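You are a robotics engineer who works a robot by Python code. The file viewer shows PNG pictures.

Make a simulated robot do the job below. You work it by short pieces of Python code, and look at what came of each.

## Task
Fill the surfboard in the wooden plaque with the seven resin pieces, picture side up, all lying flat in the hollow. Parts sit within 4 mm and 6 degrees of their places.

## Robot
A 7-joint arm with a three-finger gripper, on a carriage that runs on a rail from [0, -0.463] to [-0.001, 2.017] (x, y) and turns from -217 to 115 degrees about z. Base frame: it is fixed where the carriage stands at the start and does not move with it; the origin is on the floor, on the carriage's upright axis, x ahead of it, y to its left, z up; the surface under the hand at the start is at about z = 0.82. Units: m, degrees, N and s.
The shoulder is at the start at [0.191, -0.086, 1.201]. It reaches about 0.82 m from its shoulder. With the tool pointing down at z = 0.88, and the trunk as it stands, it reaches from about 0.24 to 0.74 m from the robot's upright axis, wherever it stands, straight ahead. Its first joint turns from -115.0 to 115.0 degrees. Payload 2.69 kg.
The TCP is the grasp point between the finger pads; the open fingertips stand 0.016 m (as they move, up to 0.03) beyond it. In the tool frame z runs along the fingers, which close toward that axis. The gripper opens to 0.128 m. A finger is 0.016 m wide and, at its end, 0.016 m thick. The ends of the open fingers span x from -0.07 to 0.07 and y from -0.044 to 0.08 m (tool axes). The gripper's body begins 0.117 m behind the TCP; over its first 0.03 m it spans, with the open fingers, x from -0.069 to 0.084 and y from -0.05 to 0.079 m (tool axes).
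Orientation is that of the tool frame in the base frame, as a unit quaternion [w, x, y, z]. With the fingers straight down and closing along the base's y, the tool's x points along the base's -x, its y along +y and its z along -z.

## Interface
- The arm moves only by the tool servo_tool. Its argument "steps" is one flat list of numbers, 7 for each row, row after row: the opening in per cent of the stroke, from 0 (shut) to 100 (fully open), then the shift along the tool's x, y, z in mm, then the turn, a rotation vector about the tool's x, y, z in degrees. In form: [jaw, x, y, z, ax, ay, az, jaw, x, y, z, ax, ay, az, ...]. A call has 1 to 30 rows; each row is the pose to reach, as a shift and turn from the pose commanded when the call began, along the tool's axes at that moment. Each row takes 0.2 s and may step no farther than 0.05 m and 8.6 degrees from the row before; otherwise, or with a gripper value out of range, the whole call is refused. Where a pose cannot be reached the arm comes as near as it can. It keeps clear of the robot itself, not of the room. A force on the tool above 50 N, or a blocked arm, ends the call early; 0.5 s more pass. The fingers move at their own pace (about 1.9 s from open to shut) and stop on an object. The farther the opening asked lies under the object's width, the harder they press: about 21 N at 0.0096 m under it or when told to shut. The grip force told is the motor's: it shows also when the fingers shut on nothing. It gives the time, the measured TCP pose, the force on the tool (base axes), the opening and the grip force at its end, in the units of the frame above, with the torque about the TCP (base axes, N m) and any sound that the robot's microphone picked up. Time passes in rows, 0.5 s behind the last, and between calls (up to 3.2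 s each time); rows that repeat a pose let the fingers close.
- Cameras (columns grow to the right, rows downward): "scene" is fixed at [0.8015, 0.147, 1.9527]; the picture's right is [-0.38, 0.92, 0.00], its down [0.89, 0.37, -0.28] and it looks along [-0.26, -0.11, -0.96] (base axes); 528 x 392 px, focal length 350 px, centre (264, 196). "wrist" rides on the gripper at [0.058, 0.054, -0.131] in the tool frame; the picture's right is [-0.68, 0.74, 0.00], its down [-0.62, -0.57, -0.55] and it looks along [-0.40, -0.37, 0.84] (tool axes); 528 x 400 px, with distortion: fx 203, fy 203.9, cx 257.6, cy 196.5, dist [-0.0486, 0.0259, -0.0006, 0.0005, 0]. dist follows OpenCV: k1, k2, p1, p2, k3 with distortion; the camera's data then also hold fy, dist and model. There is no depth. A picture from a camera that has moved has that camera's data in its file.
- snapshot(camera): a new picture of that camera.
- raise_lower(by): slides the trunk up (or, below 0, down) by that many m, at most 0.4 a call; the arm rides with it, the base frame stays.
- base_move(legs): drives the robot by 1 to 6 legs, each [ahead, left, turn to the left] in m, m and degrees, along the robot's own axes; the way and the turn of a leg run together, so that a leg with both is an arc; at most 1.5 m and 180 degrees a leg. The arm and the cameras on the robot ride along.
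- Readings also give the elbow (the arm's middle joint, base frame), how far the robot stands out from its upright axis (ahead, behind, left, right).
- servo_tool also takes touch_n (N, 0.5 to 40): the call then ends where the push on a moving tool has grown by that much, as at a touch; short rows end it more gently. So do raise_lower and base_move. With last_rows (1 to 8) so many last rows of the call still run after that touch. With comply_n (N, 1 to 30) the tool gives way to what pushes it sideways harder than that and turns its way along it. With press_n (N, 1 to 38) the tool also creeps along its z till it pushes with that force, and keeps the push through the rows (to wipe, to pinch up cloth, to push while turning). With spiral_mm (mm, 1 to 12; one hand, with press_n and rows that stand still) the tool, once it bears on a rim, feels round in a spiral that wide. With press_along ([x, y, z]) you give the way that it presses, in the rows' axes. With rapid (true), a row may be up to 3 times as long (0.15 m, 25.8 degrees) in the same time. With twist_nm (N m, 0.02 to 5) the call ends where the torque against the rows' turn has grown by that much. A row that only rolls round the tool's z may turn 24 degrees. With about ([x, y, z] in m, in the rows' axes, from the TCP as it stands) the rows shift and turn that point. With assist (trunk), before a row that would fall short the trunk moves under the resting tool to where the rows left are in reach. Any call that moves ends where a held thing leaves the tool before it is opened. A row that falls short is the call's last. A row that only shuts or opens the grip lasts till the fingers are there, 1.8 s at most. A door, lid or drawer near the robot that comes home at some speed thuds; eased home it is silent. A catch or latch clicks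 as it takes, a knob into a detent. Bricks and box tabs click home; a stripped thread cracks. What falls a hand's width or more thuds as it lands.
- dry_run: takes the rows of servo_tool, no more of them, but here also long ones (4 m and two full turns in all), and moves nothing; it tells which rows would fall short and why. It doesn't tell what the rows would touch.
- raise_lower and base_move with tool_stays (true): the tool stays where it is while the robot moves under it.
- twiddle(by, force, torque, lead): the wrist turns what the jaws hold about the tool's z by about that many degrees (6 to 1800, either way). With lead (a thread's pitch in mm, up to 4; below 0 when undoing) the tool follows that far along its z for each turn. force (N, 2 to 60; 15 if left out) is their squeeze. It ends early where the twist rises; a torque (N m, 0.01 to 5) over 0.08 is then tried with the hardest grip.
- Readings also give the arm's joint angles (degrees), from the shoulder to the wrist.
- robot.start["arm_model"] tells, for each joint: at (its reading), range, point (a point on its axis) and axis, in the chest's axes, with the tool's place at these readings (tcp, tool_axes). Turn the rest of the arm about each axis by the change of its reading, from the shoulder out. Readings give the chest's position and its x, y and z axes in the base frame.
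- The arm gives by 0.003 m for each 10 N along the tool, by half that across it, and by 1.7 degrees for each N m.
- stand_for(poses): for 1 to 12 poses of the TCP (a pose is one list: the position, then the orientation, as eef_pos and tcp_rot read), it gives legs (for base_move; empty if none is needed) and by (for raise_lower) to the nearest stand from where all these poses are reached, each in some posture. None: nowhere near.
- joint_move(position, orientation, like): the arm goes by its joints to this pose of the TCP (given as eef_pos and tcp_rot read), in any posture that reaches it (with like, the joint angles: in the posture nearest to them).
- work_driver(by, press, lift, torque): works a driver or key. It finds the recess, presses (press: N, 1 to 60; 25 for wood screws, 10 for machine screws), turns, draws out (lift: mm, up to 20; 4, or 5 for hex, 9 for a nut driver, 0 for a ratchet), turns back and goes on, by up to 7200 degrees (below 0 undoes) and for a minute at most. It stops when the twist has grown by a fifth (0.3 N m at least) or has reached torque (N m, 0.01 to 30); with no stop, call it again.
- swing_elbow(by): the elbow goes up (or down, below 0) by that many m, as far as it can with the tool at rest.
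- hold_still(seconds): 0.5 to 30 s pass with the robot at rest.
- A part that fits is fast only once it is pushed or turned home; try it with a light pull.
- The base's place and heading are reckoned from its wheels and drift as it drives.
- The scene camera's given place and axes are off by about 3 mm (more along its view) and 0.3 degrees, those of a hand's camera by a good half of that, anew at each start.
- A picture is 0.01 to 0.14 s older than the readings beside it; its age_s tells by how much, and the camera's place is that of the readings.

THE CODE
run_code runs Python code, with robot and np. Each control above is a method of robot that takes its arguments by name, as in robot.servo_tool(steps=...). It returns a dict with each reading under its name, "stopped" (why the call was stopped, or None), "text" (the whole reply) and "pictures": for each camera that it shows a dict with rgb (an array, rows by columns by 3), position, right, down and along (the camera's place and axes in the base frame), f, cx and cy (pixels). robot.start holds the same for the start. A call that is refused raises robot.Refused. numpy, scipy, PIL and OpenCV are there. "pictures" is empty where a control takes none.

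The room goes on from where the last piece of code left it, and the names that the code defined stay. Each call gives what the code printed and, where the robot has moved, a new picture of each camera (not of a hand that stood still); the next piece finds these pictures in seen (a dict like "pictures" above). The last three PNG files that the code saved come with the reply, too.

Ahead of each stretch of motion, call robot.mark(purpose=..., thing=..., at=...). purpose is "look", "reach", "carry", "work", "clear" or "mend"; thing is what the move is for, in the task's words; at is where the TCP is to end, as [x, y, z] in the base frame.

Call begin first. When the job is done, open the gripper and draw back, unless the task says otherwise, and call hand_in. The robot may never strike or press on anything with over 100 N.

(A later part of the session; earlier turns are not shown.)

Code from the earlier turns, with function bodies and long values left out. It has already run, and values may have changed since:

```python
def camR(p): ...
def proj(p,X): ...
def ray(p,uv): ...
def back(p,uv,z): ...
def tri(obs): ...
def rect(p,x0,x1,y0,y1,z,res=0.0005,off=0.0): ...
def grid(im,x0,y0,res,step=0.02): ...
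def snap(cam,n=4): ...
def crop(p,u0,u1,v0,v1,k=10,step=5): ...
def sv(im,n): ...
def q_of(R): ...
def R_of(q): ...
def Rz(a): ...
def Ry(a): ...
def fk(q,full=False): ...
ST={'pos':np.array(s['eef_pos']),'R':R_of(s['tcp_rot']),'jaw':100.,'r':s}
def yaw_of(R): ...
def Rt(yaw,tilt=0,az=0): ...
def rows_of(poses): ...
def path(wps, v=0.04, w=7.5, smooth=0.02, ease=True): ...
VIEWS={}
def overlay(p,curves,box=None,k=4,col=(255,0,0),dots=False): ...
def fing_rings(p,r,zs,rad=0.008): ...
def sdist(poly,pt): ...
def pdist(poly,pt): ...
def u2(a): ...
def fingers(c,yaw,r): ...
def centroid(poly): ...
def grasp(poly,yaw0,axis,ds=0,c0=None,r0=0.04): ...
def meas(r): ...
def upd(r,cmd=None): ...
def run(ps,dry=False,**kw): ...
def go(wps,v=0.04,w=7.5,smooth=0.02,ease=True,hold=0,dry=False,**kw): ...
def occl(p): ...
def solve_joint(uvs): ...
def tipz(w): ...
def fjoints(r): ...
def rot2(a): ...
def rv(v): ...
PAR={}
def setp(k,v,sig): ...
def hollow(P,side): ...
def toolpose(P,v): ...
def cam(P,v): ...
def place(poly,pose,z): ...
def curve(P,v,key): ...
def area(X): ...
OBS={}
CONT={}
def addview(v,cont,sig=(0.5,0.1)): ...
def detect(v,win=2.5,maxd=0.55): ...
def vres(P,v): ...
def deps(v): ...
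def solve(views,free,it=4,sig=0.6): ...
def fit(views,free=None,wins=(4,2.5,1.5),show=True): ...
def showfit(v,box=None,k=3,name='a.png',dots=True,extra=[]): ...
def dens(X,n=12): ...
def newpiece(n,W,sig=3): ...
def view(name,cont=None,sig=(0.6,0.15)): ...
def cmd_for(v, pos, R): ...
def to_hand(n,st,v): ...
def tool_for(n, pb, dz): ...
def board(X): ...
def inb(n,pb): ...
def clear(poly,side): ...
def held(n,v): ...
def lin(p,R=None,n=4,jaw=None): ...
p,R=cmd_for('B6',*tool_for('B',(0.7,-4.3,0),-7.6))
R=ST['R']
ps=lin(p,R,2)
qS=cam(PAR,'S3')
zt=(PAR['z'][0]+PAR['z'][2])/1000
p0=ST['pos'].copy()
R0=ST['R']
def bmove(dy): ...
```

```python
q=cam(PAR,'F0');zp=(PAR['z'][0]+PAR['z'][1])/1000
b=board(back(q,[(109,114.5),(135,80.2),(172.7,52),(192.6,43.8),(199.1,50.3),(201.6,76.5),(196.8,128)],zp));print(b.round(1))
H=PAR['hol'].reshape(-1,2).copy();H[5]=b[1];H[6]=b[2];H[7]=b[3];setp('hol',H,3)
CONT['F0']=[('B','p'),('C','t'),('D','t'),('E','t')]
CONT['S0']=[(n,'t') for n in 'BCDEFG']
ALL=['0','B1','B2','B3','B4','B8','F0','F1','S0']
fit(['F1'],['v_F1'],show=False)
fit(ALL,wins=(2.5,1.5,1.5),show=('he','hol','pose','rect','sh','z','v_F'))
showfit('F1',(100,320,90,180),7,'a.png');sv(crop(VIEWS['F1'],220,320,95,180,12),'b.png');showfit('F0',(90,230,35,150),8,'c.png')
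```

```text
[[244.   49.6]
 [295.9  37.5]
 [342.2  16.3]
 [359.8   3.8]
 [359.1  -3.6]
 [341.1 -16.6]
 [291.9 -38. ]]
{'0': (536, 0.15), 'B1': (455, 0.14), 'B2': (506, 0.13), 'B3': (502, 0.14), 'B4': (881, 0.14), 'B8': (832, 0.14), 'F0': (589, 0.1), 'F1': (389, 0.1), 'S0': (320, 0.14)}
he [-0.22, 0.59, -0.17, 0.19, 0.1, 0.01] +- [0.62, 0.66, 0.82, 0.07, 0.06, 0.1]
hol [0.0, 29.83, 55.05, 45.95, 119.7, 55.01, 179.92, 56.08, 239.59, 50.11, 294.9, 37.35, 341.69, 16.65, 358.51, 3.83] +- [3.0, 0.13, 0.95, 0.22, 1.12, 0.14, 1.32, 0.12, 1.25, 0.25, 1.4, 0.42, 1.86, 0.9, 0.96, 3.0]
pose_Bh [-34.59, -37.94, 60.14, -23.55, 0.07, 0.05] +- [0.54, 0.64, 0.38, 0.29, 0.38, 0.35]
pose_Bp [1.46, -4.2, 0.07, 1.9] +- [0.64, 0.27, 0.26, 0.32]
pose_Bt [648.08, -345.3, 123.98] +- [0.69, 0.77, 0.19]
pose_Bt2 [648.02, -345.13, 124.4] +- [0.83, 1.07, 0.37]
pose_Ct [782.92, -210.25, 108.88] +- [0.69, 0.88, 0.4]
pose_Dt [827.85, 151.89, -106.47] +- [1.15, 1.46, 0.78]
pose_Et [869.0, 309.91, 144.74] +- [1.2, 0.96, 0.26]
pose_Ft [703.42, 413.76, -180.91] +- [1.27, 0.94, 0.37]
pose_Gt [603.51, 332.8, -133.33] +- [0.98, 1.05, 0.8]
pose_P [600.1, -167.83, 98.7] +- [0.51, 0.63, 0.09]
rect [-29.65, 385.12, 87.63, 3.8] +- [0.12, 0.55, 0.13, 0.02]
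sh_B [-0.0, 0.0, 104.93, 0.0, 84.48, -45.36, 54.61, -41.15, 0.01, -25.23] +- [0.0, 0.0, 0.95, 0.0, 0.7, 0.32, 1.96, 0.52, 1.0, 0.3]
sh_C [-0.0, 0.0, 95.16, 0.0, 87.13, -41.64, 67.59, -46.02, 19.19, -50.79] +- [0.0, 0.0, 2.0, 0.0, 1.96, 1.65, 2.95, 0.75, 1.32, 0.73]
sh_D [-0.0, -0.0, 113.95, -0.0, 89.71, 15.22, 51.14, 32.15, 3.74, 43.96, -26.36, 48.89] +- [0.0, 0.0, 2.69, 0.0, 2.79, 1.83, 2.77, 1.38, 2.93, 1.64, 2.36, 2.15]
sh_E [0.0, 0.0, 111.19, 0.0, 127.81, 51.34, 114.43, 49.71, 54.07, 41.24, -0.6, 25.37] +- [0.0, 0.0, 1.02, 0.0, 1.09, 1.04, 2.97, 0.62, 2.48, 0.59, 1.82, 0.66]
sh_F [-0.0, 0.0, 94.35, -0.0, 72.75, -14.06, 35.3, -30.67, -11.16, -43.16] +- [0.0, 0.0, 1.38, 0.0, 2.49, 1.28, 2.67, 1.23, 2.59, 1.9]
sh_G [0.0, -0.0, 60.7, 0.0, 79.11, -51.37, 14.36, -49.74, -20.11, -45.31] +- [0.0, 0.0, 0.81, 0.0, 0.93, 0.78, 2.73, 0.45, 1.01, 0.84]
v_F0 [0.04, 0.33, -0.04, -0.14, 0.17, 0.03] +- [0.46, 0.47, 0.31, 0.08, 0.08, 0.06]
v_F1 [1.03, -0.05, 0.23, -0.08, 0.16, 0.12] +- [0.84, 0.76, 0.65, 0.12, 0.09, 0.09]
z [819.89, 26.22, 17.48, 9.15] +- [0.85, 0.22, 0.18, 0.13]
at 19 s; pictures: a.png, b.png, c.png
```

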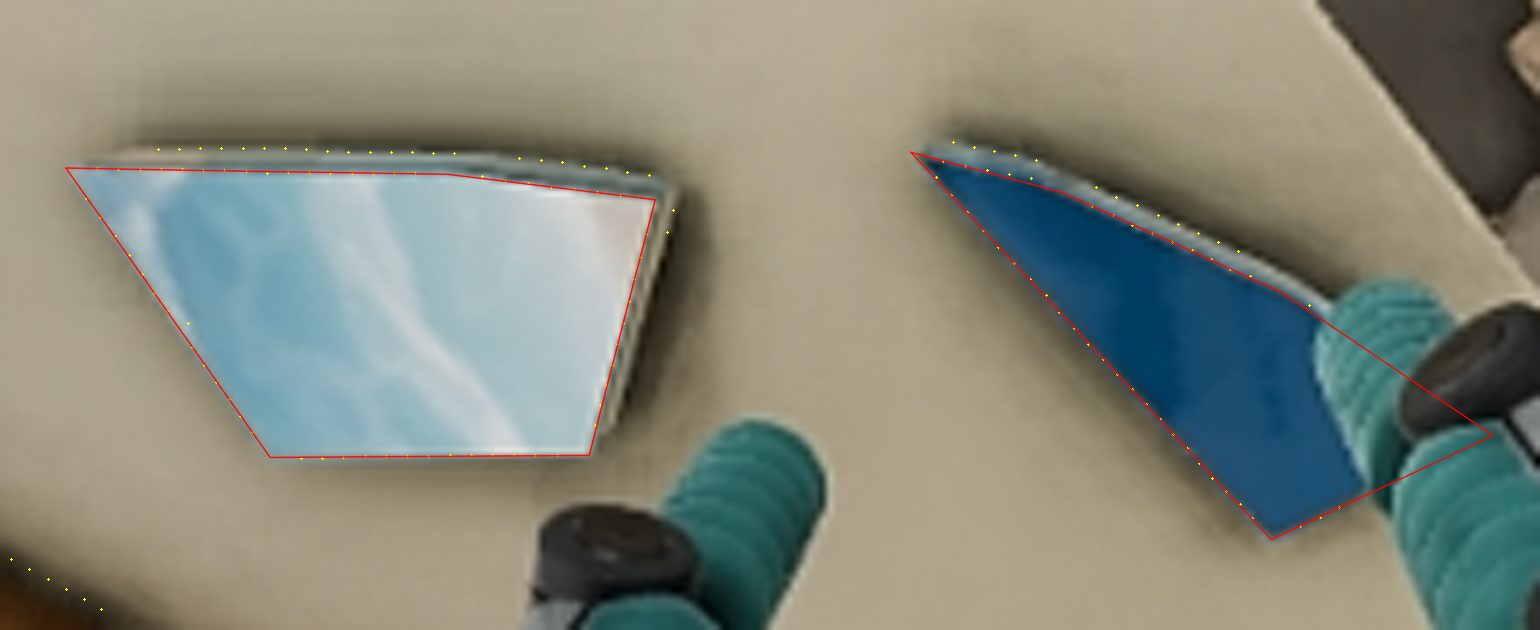

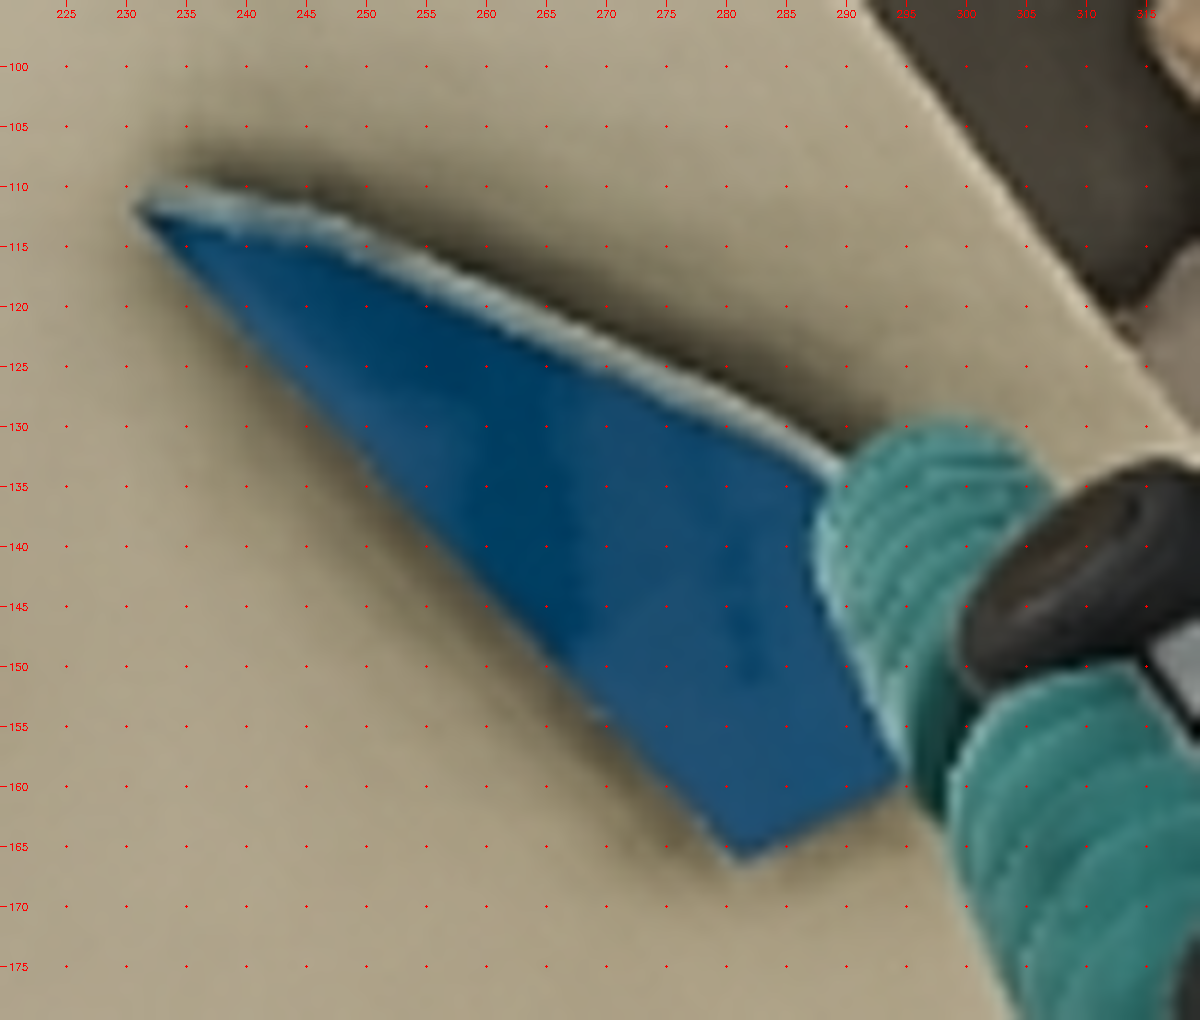

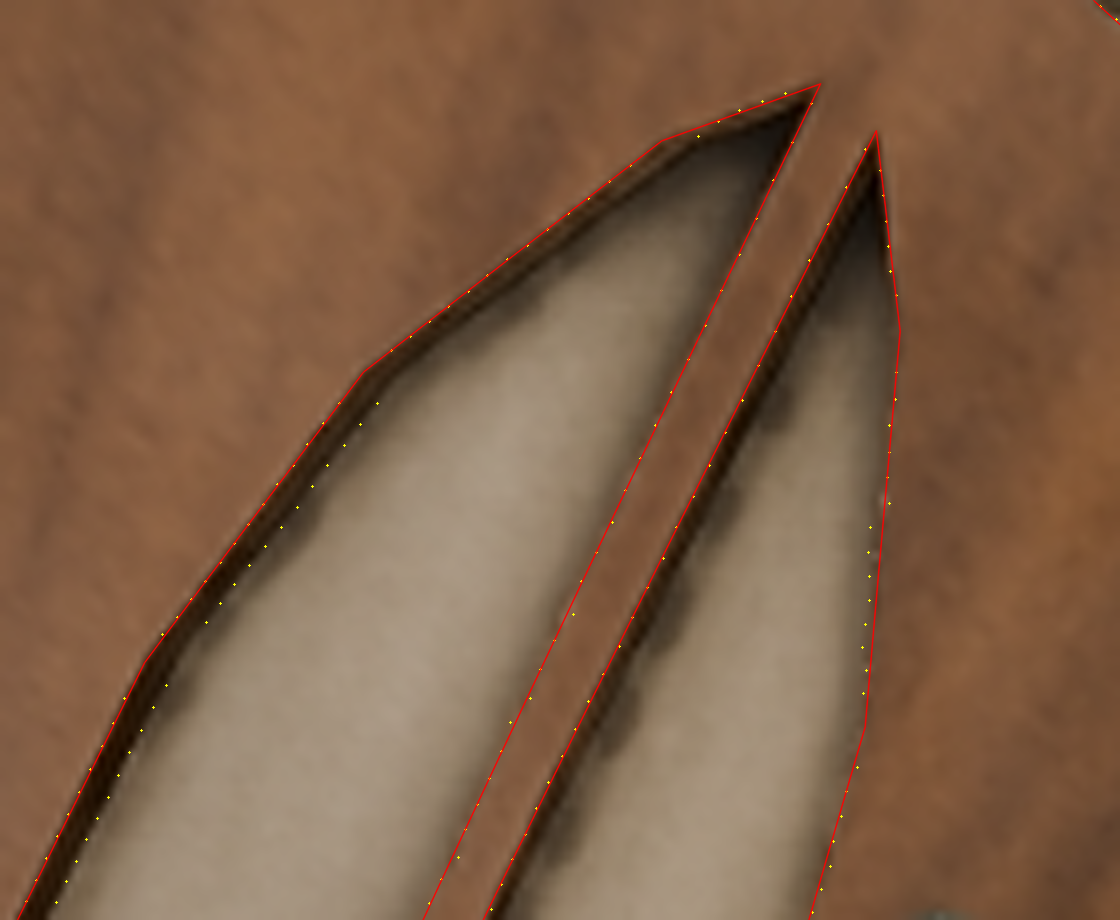

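```python
import inspect
_det=detect
def detect(v,win=2.5,maxd=0.55):
    _det(v,win,maxd);OBS[v]=[o for o in OBS[v] if 'floor' not in o[0]]
setp('z',[PAR['z'][0],PAR['z'][1],PAR['z'][2],7.5],[3,2,2,.2]);setp('pose_Bp',[1.4,-4.3,0,0],[1,1,1,.05])
def setshape(n,sh,sg):
    sg=np.array(sg,float);setp('sh_'+n,sh,sg.ravel())
e=1e-3
setshape('F',[[0,0],[94.4,0],[79.1,-11.7],[32.3,-32.4],[-11.2,-42.4]],[[e,e],[2,e],[1,.7],[1,.7],[2.5,1]])
fit(ALL,wins=(1.5,1.5),show=('pose_F','sh_F','z','v_F','pose_Bp'))
XF=curve(PAR,'F1',('F','t','top'));ax=PAR['pose_Ft'][2]
c,yw,rr,cost=grasp(XF,-1,ax,0.010,r0=0.03);print(c,yw,rr,cost,[((f*1000-PAR['pose_Ft'][:2])@rot2(ax)).round(1) for f in fingers(c,yw,rr)])
w=2*(rr-0.008);ztop=(PAR['z'][0]+PAR['z'][2])/1000
p,R=cmd_for('F1',[c[0],c[1],ztop-0.008+tipz(w)],Rt(yw));R=Rt(yaw_of(R));print(p,w,tipz(w))
r=go([(p+[0,0,0.03],R,52,0.035),(p,R,52,0.015)])
view('F2',CONT['F1'],(1.2,0.2));fit(['F2'],['v_F2'],show=False);ALL.append('F2');fit(ALL,wins=(1.5,),show=('pose_F','sh_F','sh_G','z','v_F'));showfit('F2',(60,380,80,260),5)
```

```text
{'0': (536, 0.13), 'B1': (426, 0.17), 'B2': (420, 0.11), 'B3': (412, 0.13), 'B4': (680, 0.1), 'B8': (652, 0.09), 'F0': (540, 0.1), 'F1': (385, 0.1), 'S0': (318, 0.15)}
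pose_Bp [1.37, -4.2, 0.06, 0.01] +- [0.63, 0.26, 0.25, 0.05]
pose_Ft [703.79, 413.89, -180.82] +- [1.19, 0.94, 0.37]
sh_F [0.0, -0.0, 94.04, -0.0, 78.77, -11.41, 32.24, -32.33, -10.38, -42.44] +- [0.0, 0.0, 1.23, 0.0, 0.88, 0.51, 0.9, 0.51, 2.11, 0.94]
v_F0 [0.1, 0.29, 0.0, -0.13, 0.2, 0.02] +- [0.46, 0.48, 0.31, 0.08, 0.08, 0.06]
v_F1 [1.0, 0.05, 0.43, -0.05, 0.18, 0.11] +- [0.85, 0.76, 0.64, 0.12, 0.1, 0.09]
z [819.81, 26.29, 17.52, 7.4] +- [0.85, 0.21, 0.17, 0.18]
[0.66264612 0.42149921] -0.8179319604254712 0.030036852436140977 2.615020204887747e-19 [array([ 41.2, -37.1]), array([67.3,  8. ]), array([15.2,  8. ])]
[0.66221019 0.42064236 0.8595086 ] 0.04407370487228195 0.02998213596652405
t 20.2 cmd [0.6622 0.4206 0.8595] yaw -1.03 read-cmd [-1.7  2.4 -1.3] [-0.13  0.09  0.3 ] F [-0.3, 0.0, 0.9] T [-0.05, 0.01, -0.01] w 0.0661 gf 0.1 q [1.1, -22.7, 72.6, 60.8, -14.6, 54.5, 8.1] chest [-0.0001, 0.2497, 1.2209] stopped None []
{'0': (536, 0.13), 'B1': (426, 0.16), 'B2': (420, 0.12), 'B3': (412, 0.13), 'B4': (680, 0.1), 'B8': (649, 0.09), 'F0': (539, 0.1), 'F1': (384, 0.11), 'S0': (318, 0.14), 'F2': (466, 0.13)}
pose_Ft [703.83, 413.93, -180.9] +- [0.99, 0.82, 0.22]
sh_F [0.0, -0.0, 93.92, -0.0, 78.6, -11.36, 32.12, -32.2, -9.5, -42.46] +- [0.0, 0.0, 0.84, 0.0, 0.8, 0.43, 0.86, 0.44, 1.64, 0.94]
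sh_G [0.0, -0.0, 60.61, 0.0, 79.07, -51.51, 14.22, -50.31, -20.48, -45.51] +- [0.0, 0.0, 0.43, 0.0, 0.54, 0.45, 2.17, 0.28, 0.53, 0.49]
v_F0 [0.02, 0.3, -0.05, -0.12, 0.18, 0.02] +- [0.42, 0.44, 0.29, 0.07, 0.08, 0.06]
v_F1 [0.86, -0.08, 0.62, 0.01, 0.14, 0.1] +- [0.69, 0.64, 0.6, 0.11, 0.09, 0.08]
v_F2 [0.33, -0.01, 0.54, -0.06, 0.24, 0.05] +- [0.66, 0.65, 0.46, 0.09, 0.08, 0.08]
z [819.85, 26.14, 17.52, 7.39] +- [0.84, 0.2, 0.15, 0.18]
at 20 s; pictures: scene, wrist, a.png
```

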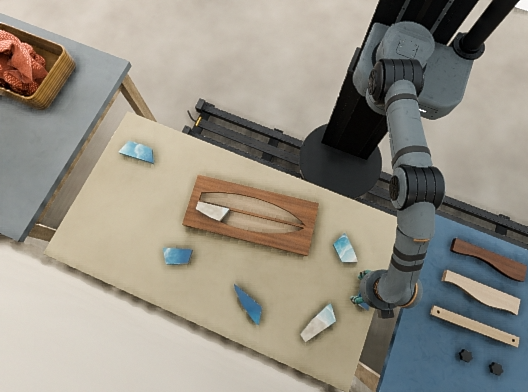

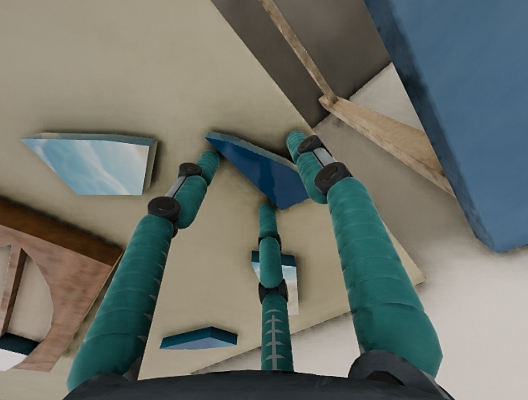

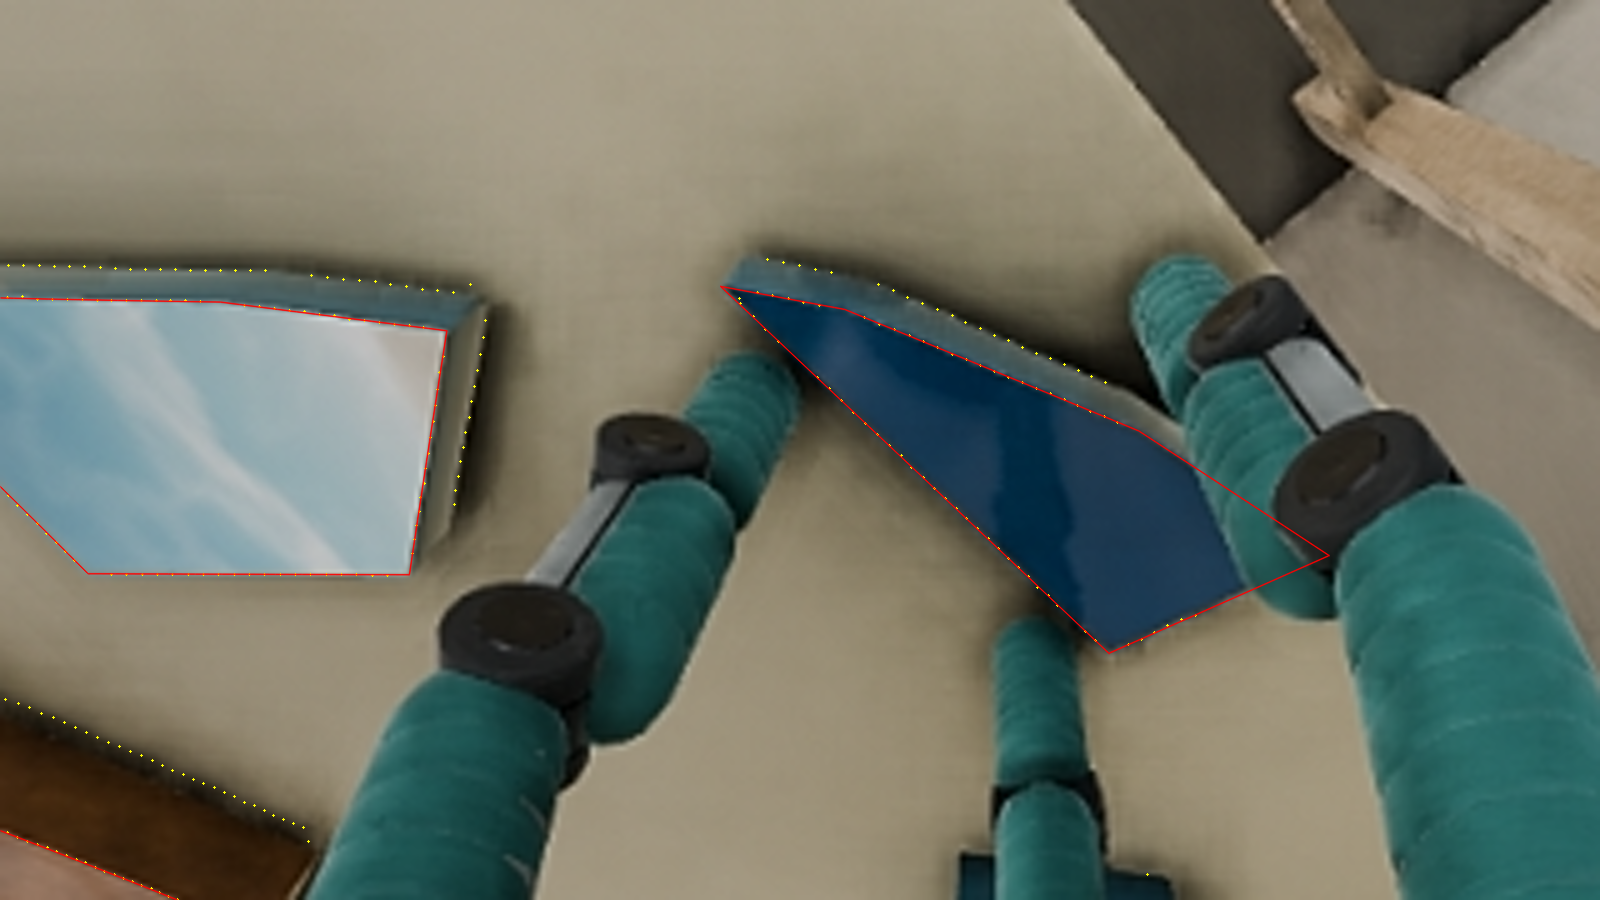

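```python
def close_on(n,v,yaw0,ds,g,st='t',r0=0.035,name=None,c0=None):
    X=curve(PAR,v,(n,st,'top'));ax=PAR['pose_'+n+st][2]
    c,yw,rr,cost=grasp(X,yaw0,ax,ds,c0=c0,r0=r0);w=2*(rr-0.008);ztop=(PAR['z'][0]+PAR['z'][2])/1000
    p,R=cmd_for(v,[c[0],c[1],ztop-g+tipz(w)],Rt(yw));R=Rt(yaw_of(R));print('shift',((p-ST['pos'])*1000).round(1),round(yaw_of(R)-yaw_of(ST['R']),1),'w',round(w,4),[((f*1000-PAR['pose_'+n+st][:2])@rot2(ax)).round(1) for f in fingers(c,yw,rr)])
    assert np.linalg.norm(p-ST['pos'])<0.008 and cost<1e-3
    r=run([(p,R,min(ST['jaw'],(w+0.010)/0.00128)),(p,R,(w-0.012)/0.00128)])
    setp('pose_'+n+'t2',PAR['pose_'+n+st],[3,3,3]);view(name,[(a,'t2' if a==n else b) for a,b in CONT[v]],(1.0,0.2))
    fit([name],['v_'+name,'pose_'+n+'t2']);print('before',PAR['pose_'+n+st].round(2));to_hand(n,'t2',name);print(PAR['pose_'+n+'h'].round(2))
close_on('F','F2',-1,0.008,0.008,r0=0.03,name='F3');showfit('F3',(170,350,100,250),7)
```

```text
shift [ 2.9 -0.  -0.1] -0.1 w 0.045 [array([ 39.4, -37.7]), array([65.8,  8. ]), array([13.,  8.])]
t 21.0 cmd [0.6651 0.4206 0.8594] yaw -1.10 read-cmd [-0.7  0.7 -1.8] [-0.08  0.07  0.3 ] F [-0.6, -0.4, -0.1] T [-0.01, 0.03, 0.03] w 0.0449 gf 21.0 q [0.8, -22.0, 73.2, 59.4, -14.9, 55.4, 7.5] chest [-0.0, 0.2497, 1.2209] stopped None []
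{'F3': (423, 0.16)}
v_F3 [0.55, 0.23, 0.3, -0.08, 0.16, 0.16] +- [0.15, 0.14, 0.32, 0.07, 0.04, 0.04]
pose_Ft2 [703.2, 413.42, -181.33] +- [0.33, 0.3, 0.26]
before [ 703.83  413.93 -180.9 ]
[ 3.8100e+01 -7.1900e+00 -1.8053e+02 -2.1470e+01  1.2000e-01 -1.9000e-01]
at 21 s; pictures: scene, wrist, a.png
```

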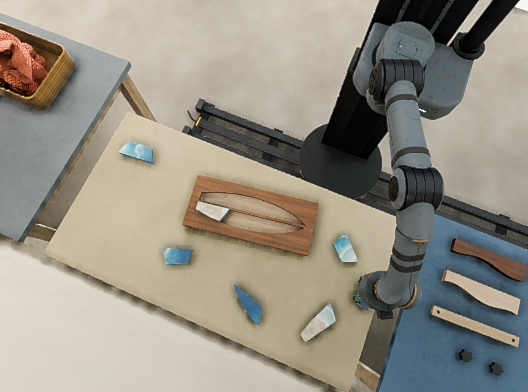

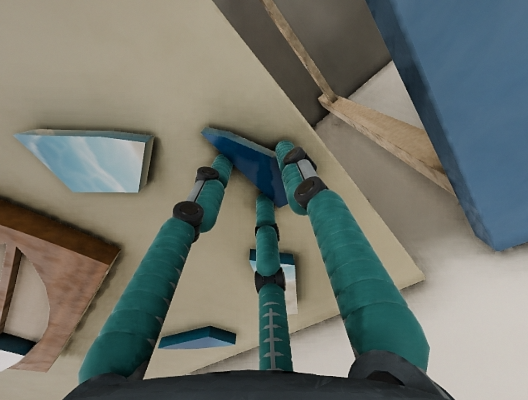

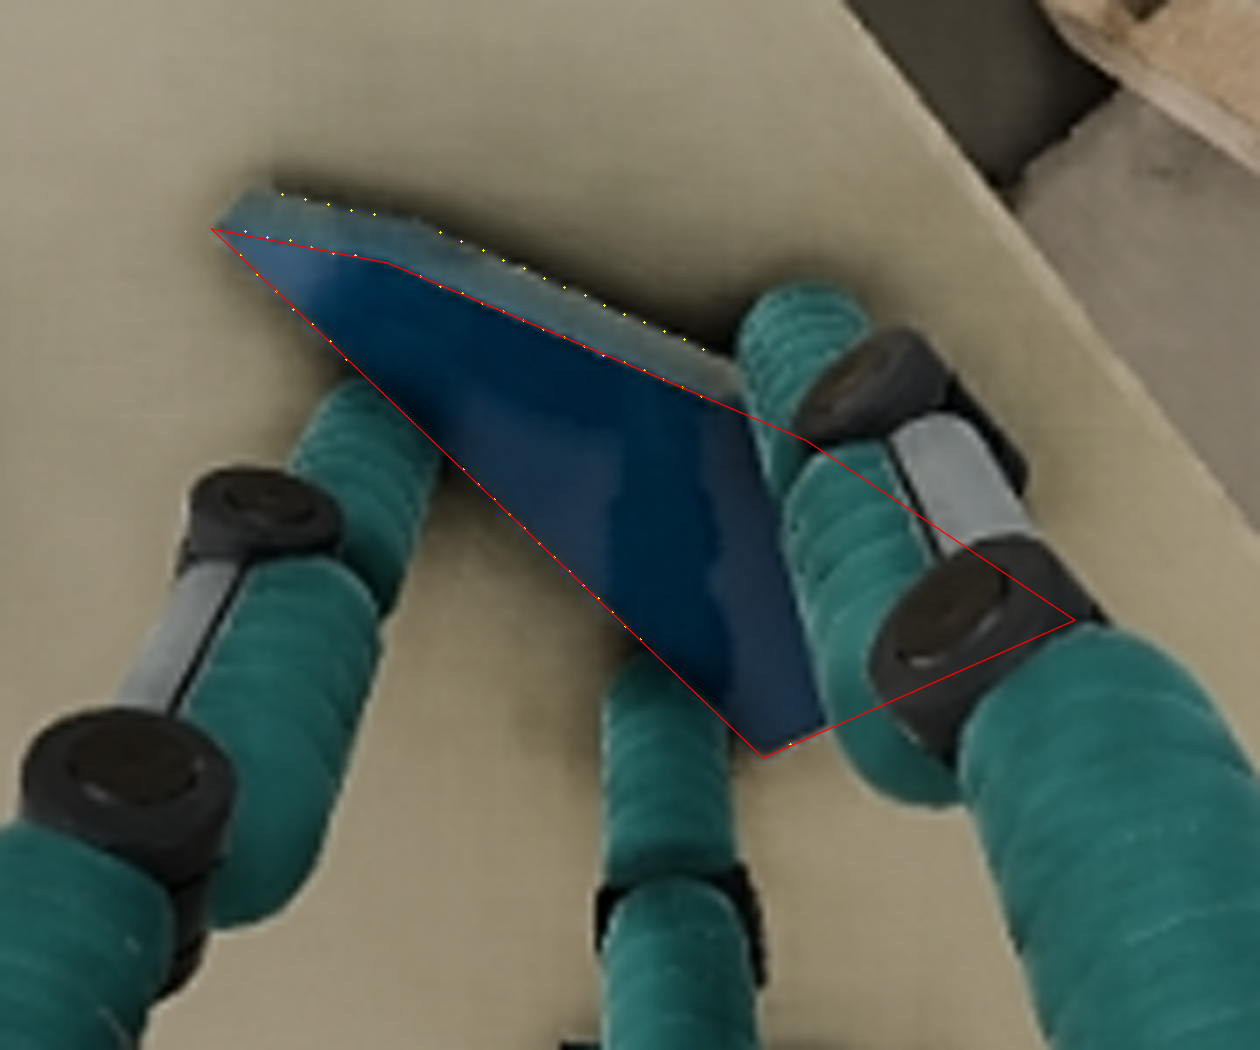

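```python
np.set_printoptions(suppress=True,linewidth=160)
pb=(255,-5.3,0);print(clear(inb('F',pb),-1),clear(inb('F',(263,-4.3,0)),-1))
p,R=tool_for('F',pb,4);R=Rt(yaw_of(R));print(p,yaw_of(R))
robot.mark(purpose='carry',thing='small blue nose resin piece',at=[float(a) for a in tool_for('F',(263,-4.3,0),-7.5)[0]])
p0=ST['pos'].copy();J=ST['jaw']
r=go([(p0+[0,0,0.045],ST['R'],J,0.02),(p+[0,0,0.02],R,J,0.04),(p,R,J,0.012)])
view('F4',[('F','h'),('B','p'),('C','t')],(1,0.2));fit(['F4'],['v_F4','pose_Fh']);showfit('F4',(100,528,0,330),3);held('F','F4')
```

```text
[1.54568263 1.54568323 3.30561778 1.61591286 1.0400363 ] [0.54568263 0.54568323 0.80207647 0.68346947 0.20399642]
[0.56758029 0.12374257 0.88897723] -80.72738738160473
t 24.6 cmd [0.5676 0.1237 0.889 ] yaw -80.73 read-cmd [-0.3  0.6 -0.3] [-0.38 -0.12  0.07] F [-0.2, -0.2, -0.8] T [-0.02, -0.03, 0.01] w 0.0449 gf 21.3 q [25.0, -16.0, 51.8, 105.9, -7.4, 25.6, 66.1] chest [-0.0, 0.2497, 1.2209] stopped None []
{'F4': (396, 0.13)}
v_F4 [-1.4, 0.62, 0.18, -0.18, 0.04, 0.01] +- [0.08, 0.09, 0.14, 0.06, 0.07, 0.02]
pose_Fh [37.92, -7.04, -180.32, -21.47, -0.08, -0.28] +- [0.27, 0.27, 0.27, 0.29, 0.37, 0.38]
held F s,t,ang [255.94  -4.07] 0.26 above rim [4.5 3.4 3.6 4.  4.5] clear [ 0.31 -0.11  4.36  2.71  1.95]
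at 25 s; pictures: scene, wrist, a.png
```

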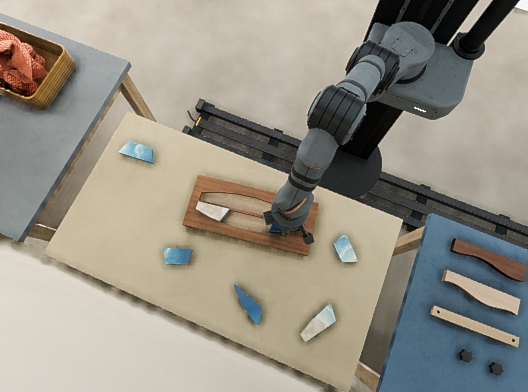

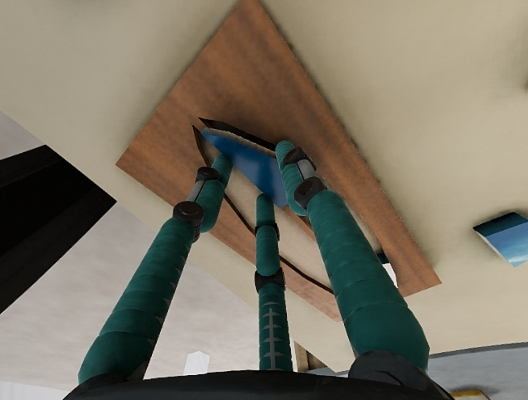

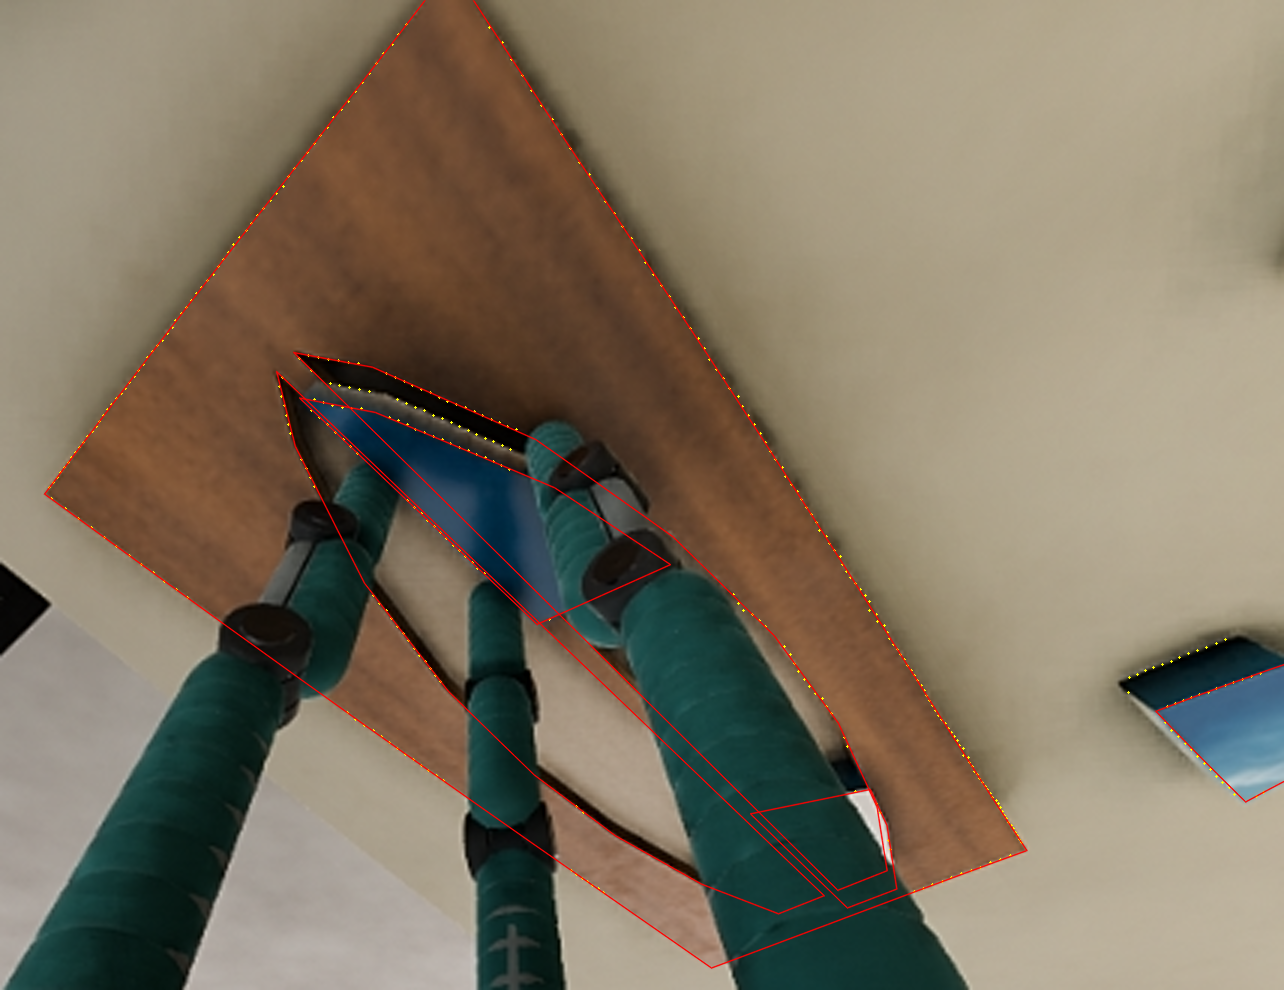

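```python
def lower(n,v,pb,dz,name,touch=4,top=2.0,steps=4):
    p1,R=cmd_for(v,*tool_for(n,pb,top));p2,_=cmd_for(v,*tool_for(n,pb,dz));J=ST['jaw']
    r=run([(p1,R,J)]+[(p1+(p2-p1)*t,R,J) for t in np.arange(1,steps+1)/steps],touch_n=touch)
    look(n,v,name);return r
def look(n,v,name):
    view(name,CONT[v],(1,0.2));PAR['v_'+name][:]=PAR['v_'+v];fit([name],['v_'+name,'pose_'+n+'h'],wins=(3,1.5,1.5));held(n,name)
def slide(n,v,pb,dz,name,k=3,**kw):
    p,R=cmd_for(v,*tool_for(n,pb,dz));ps=lin(p,R,k);r=run(ps+[ps[-1]],**kw);look(n,v,name);return r
r=lower('F','F4',(255.5,-5.1,-0.2),-6.3,'F5')
```

```text
t 25.9 cmd [0.569  0.123  0.8786] yaw -81.18 read-cmd [-0.3  0.9  0.1] [-0.3   0.28  0.1 ] F [0.1, 0.4, -1.1] T [0.0, 0.0, -0.02] w 0.0449 gf 20.6 q [25.2, -15.8, 54.0, 104.1, -5.7, 25.7, 64.5] chest [0.0001, 0.2497, 1.2209] stopped None []
{'F5': (397, 0.14)}
v_F5 [-0.86, 0.71, 0.48, -0.19, 0.09, -0.03] +- [0.07, 0.09, 0.14, 0.06, 0.07, 0.02]
pose_Fh [38.02, -7.11, -180.33, -21.48, -0.04, -0.26] +- [0.26, 0.27, 0.27, 0.29, 0.37, 0.37]
held F s,t,ang [255.55  -5.47] -0.23 above rim [-5.9 -5.7 -5.8 -5.9 -6. ] clear [1.72 2.09 2.66 1.23 0.82]
at 26 s; pictures: scene, wrist
```

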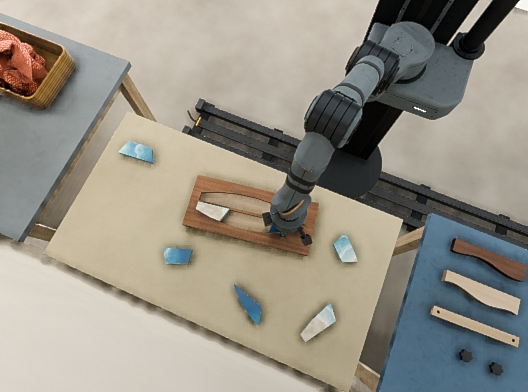

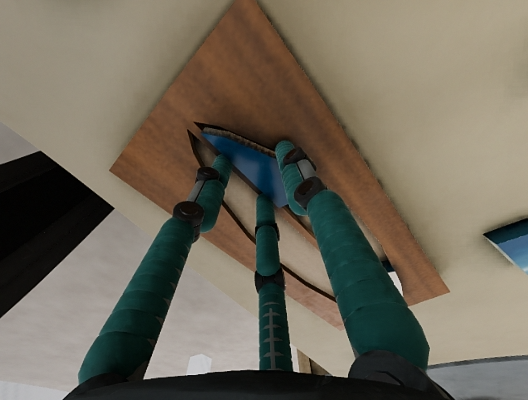

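```python
r=slide('F','F5',(264.0,-4.1,0),-6.9,'F6');showfit('F6',(170,350,100,250),7,dots=False)
```

```text
t 27.0 cmd [0.566  0.1312 0.8776] yaw -80.95 read-cmd [ 0.1  1.3 -0.1] [-0.07  0.03  0.27] F [-0.6, -1.4, 0.1] T [0.0, 0.03, 0.01] w 0.0449 gf 20.8 q [24.9, -16.4, 53.6, 105.9, -4.4, 23.7, 64.7] chest [-0.0002, 0.2496, 1.2209] stopped None []
{'F6': (360, 0.13)}
v_F6 [-1.02, 0.14, 0.16, -0.12, 0.04, 0.13] +- [0.08, 0.09, 0.17, 0.06, 0.07, 0.02]
pose_Fh [37.99, -7.12, -180.35, -21.46, 0.08, -0.2] +- [0.27, 0.27, 0.27, 0.29, 0.39, 0.38]
held F s,t,ang [263.79  -4.38] 0.22 above rim [-7.5 -7.1 -7.1 -7.2 -7.3] clear [ 0.63  0.27  0.47  0.35 -0.13]
at 27 s; pictures: scene, wrist, a.png
```

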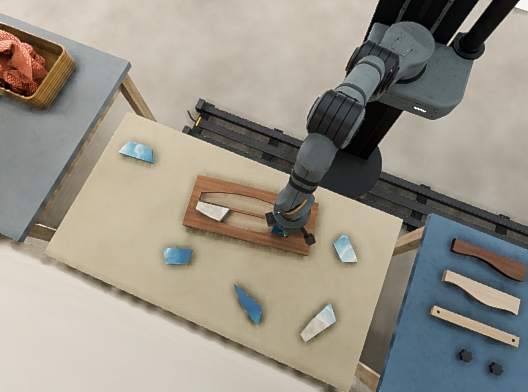

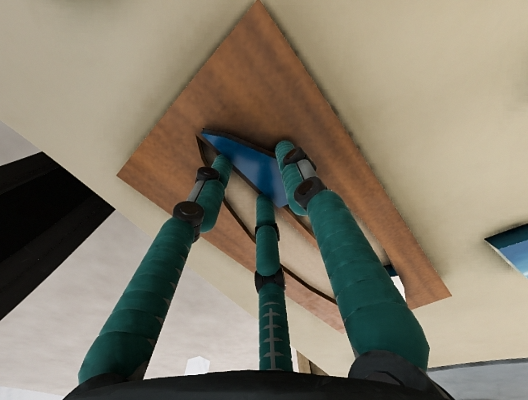

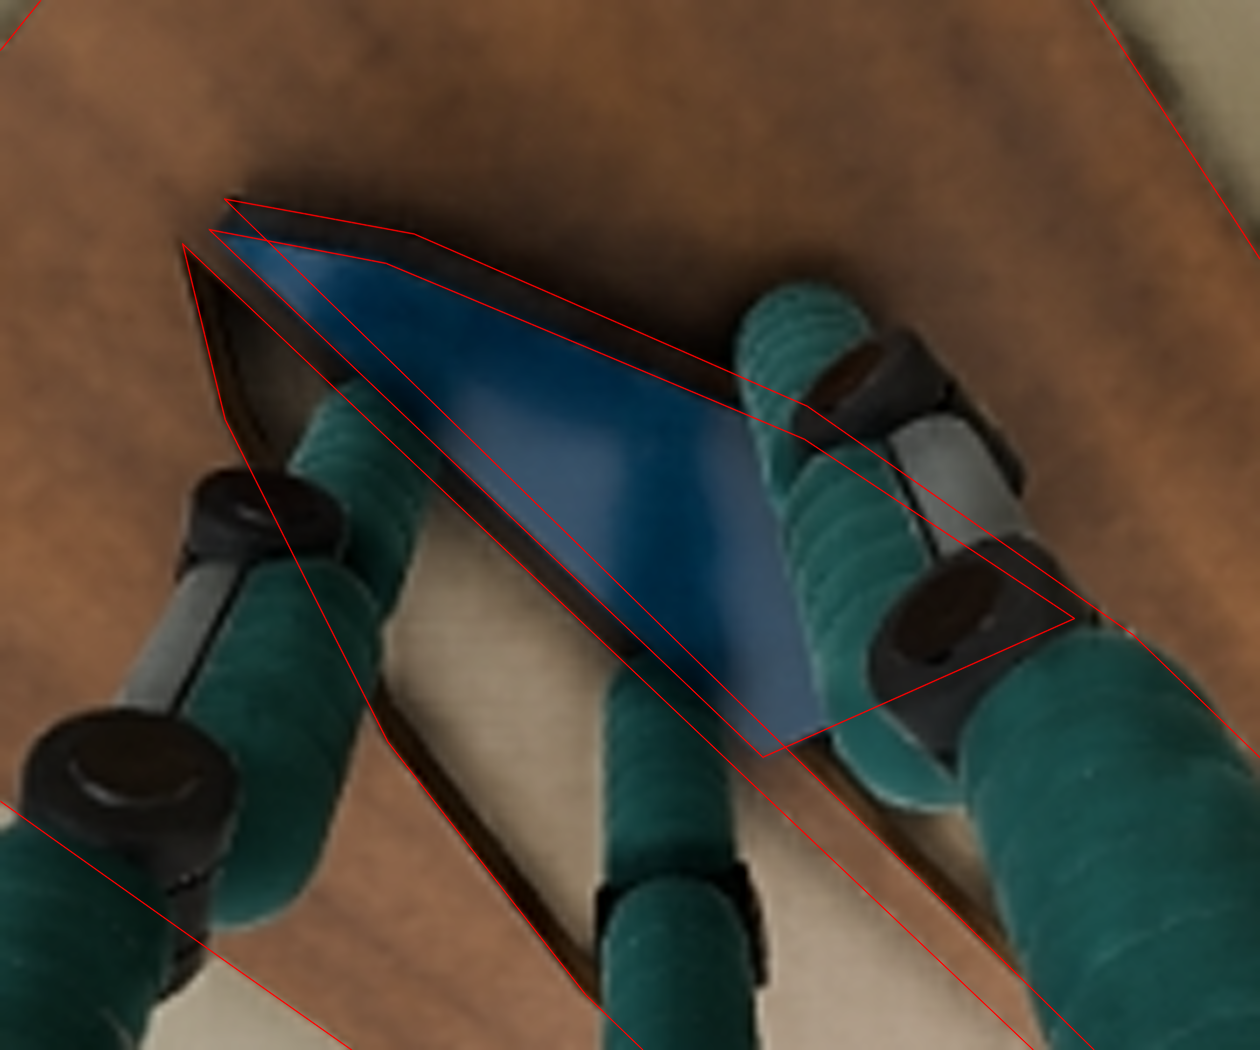

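```python
def release(n,v,thing,name,dw=0.011,up=0.028,jaw_end=None,extra=[]):
    b=board(curve(PAR,v,(n,'h','bot')));d=b[1]-b[0];setp('pose_'+n+'p',[*b[0],np.degrees(np.arctan2(d[1],d[0])),0],[1.5,1,1,.05])
    p0=ST['pos'].copy();R0=ST['R'];j=(ST['r']['gripper_width']+dw)/0.00128
    robot.mark(purpose='clear',thing=thing,at=[float(a) for a in p0+[0,0,up]])
    ps=[(p0,R0,j),(p0+[0,0,0.006],R0,j),(p0+[0,0,min(up,0.028)],R0,j)]
    if up>0.028: ps.append((p0+[0,0,up],R0,j))
    run(ps)
    view(name,[(a,'p' if a==n else b) for a,b in CONT[v]],(1,0.2));PAR['v_'+name][:]=PAR['v_'+v];fit([name],['v_'+name,'pose_'+n+'p'],wins=(3,1.5,1.5))
release('F','F6','small blue nose resin piece','F7',up=0.05)
robot.mark(purpose='reach',thing='mid-blue resin piece',at=[0.828,-0.143,0.86])
bmove(-0.38)
view('C0',[('F','p'),('B','p'),('C','t'),('A','t')],(2,0.3));fit(['C0'],['v_C0','pose_At']);showfit('C0',None,3)
```

```text
t 28.7 cmd [0.566  0.1312 0.9276] yaw -80.95 read-cmd [ 0.6  1.1 -0. ] [-0.03 -0.14  0.23] F [-0.6, 0.4, -0.1] T [0.0, -0.01, 0.0] w 0.0555 gf 0.0 q [24.7, -16.1, 45.1, 107.5, -6.7, 31.4, 63.0] chest [-0.0, 0.2497, 1.2209] stopped None []
{'F7': (343, 0.12)}
v_F7 [-1.14, 0.25, 0.73, -0.13, 0.0, 0.16] +- [0.16, 0.17, 0.22, 0.08, 0.08, 0.02]
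pose_Fp [263.76, -4.72, 0.21, -0.0] +- [0.32, 0.25, 0.24, 0.05]
t 31.2 cmd [ 0.566  -0.2487  0.9276] yaw -80.95 read-cmd [0.6 1.2 0.8] [-0.05 -0.01  0.36] F [0.7, 0.3, -0.4] T [-0.03, -0.05, 0.01] w 0.0555 gf 0.0 q [24.7, -16.1, 45.2, 107.5, -6.8, 31.6, 62.9] chest [-0.0001, -0.1302, 1.2218] stopped None []
[-0.0012, -0.1298, 0.3] [[1.0, 0.0016, 0.0], [-0.0016, 1.0, -0.001], [0.0, 0.001, 1.0]]
{'C0': (279, 0.07)}
v_C0 [-0.84, -0.52, -0.01, -0.01, 0.12, 0.1] +- [0.32, 0.25, 0.44, 0.18, 0.23, 0.06]
pose_At [549.3, -502.39, 95.59] +- [1.37, 1.1, 0.73]
at 31 s; pictures: scene, wrist, a.png
```

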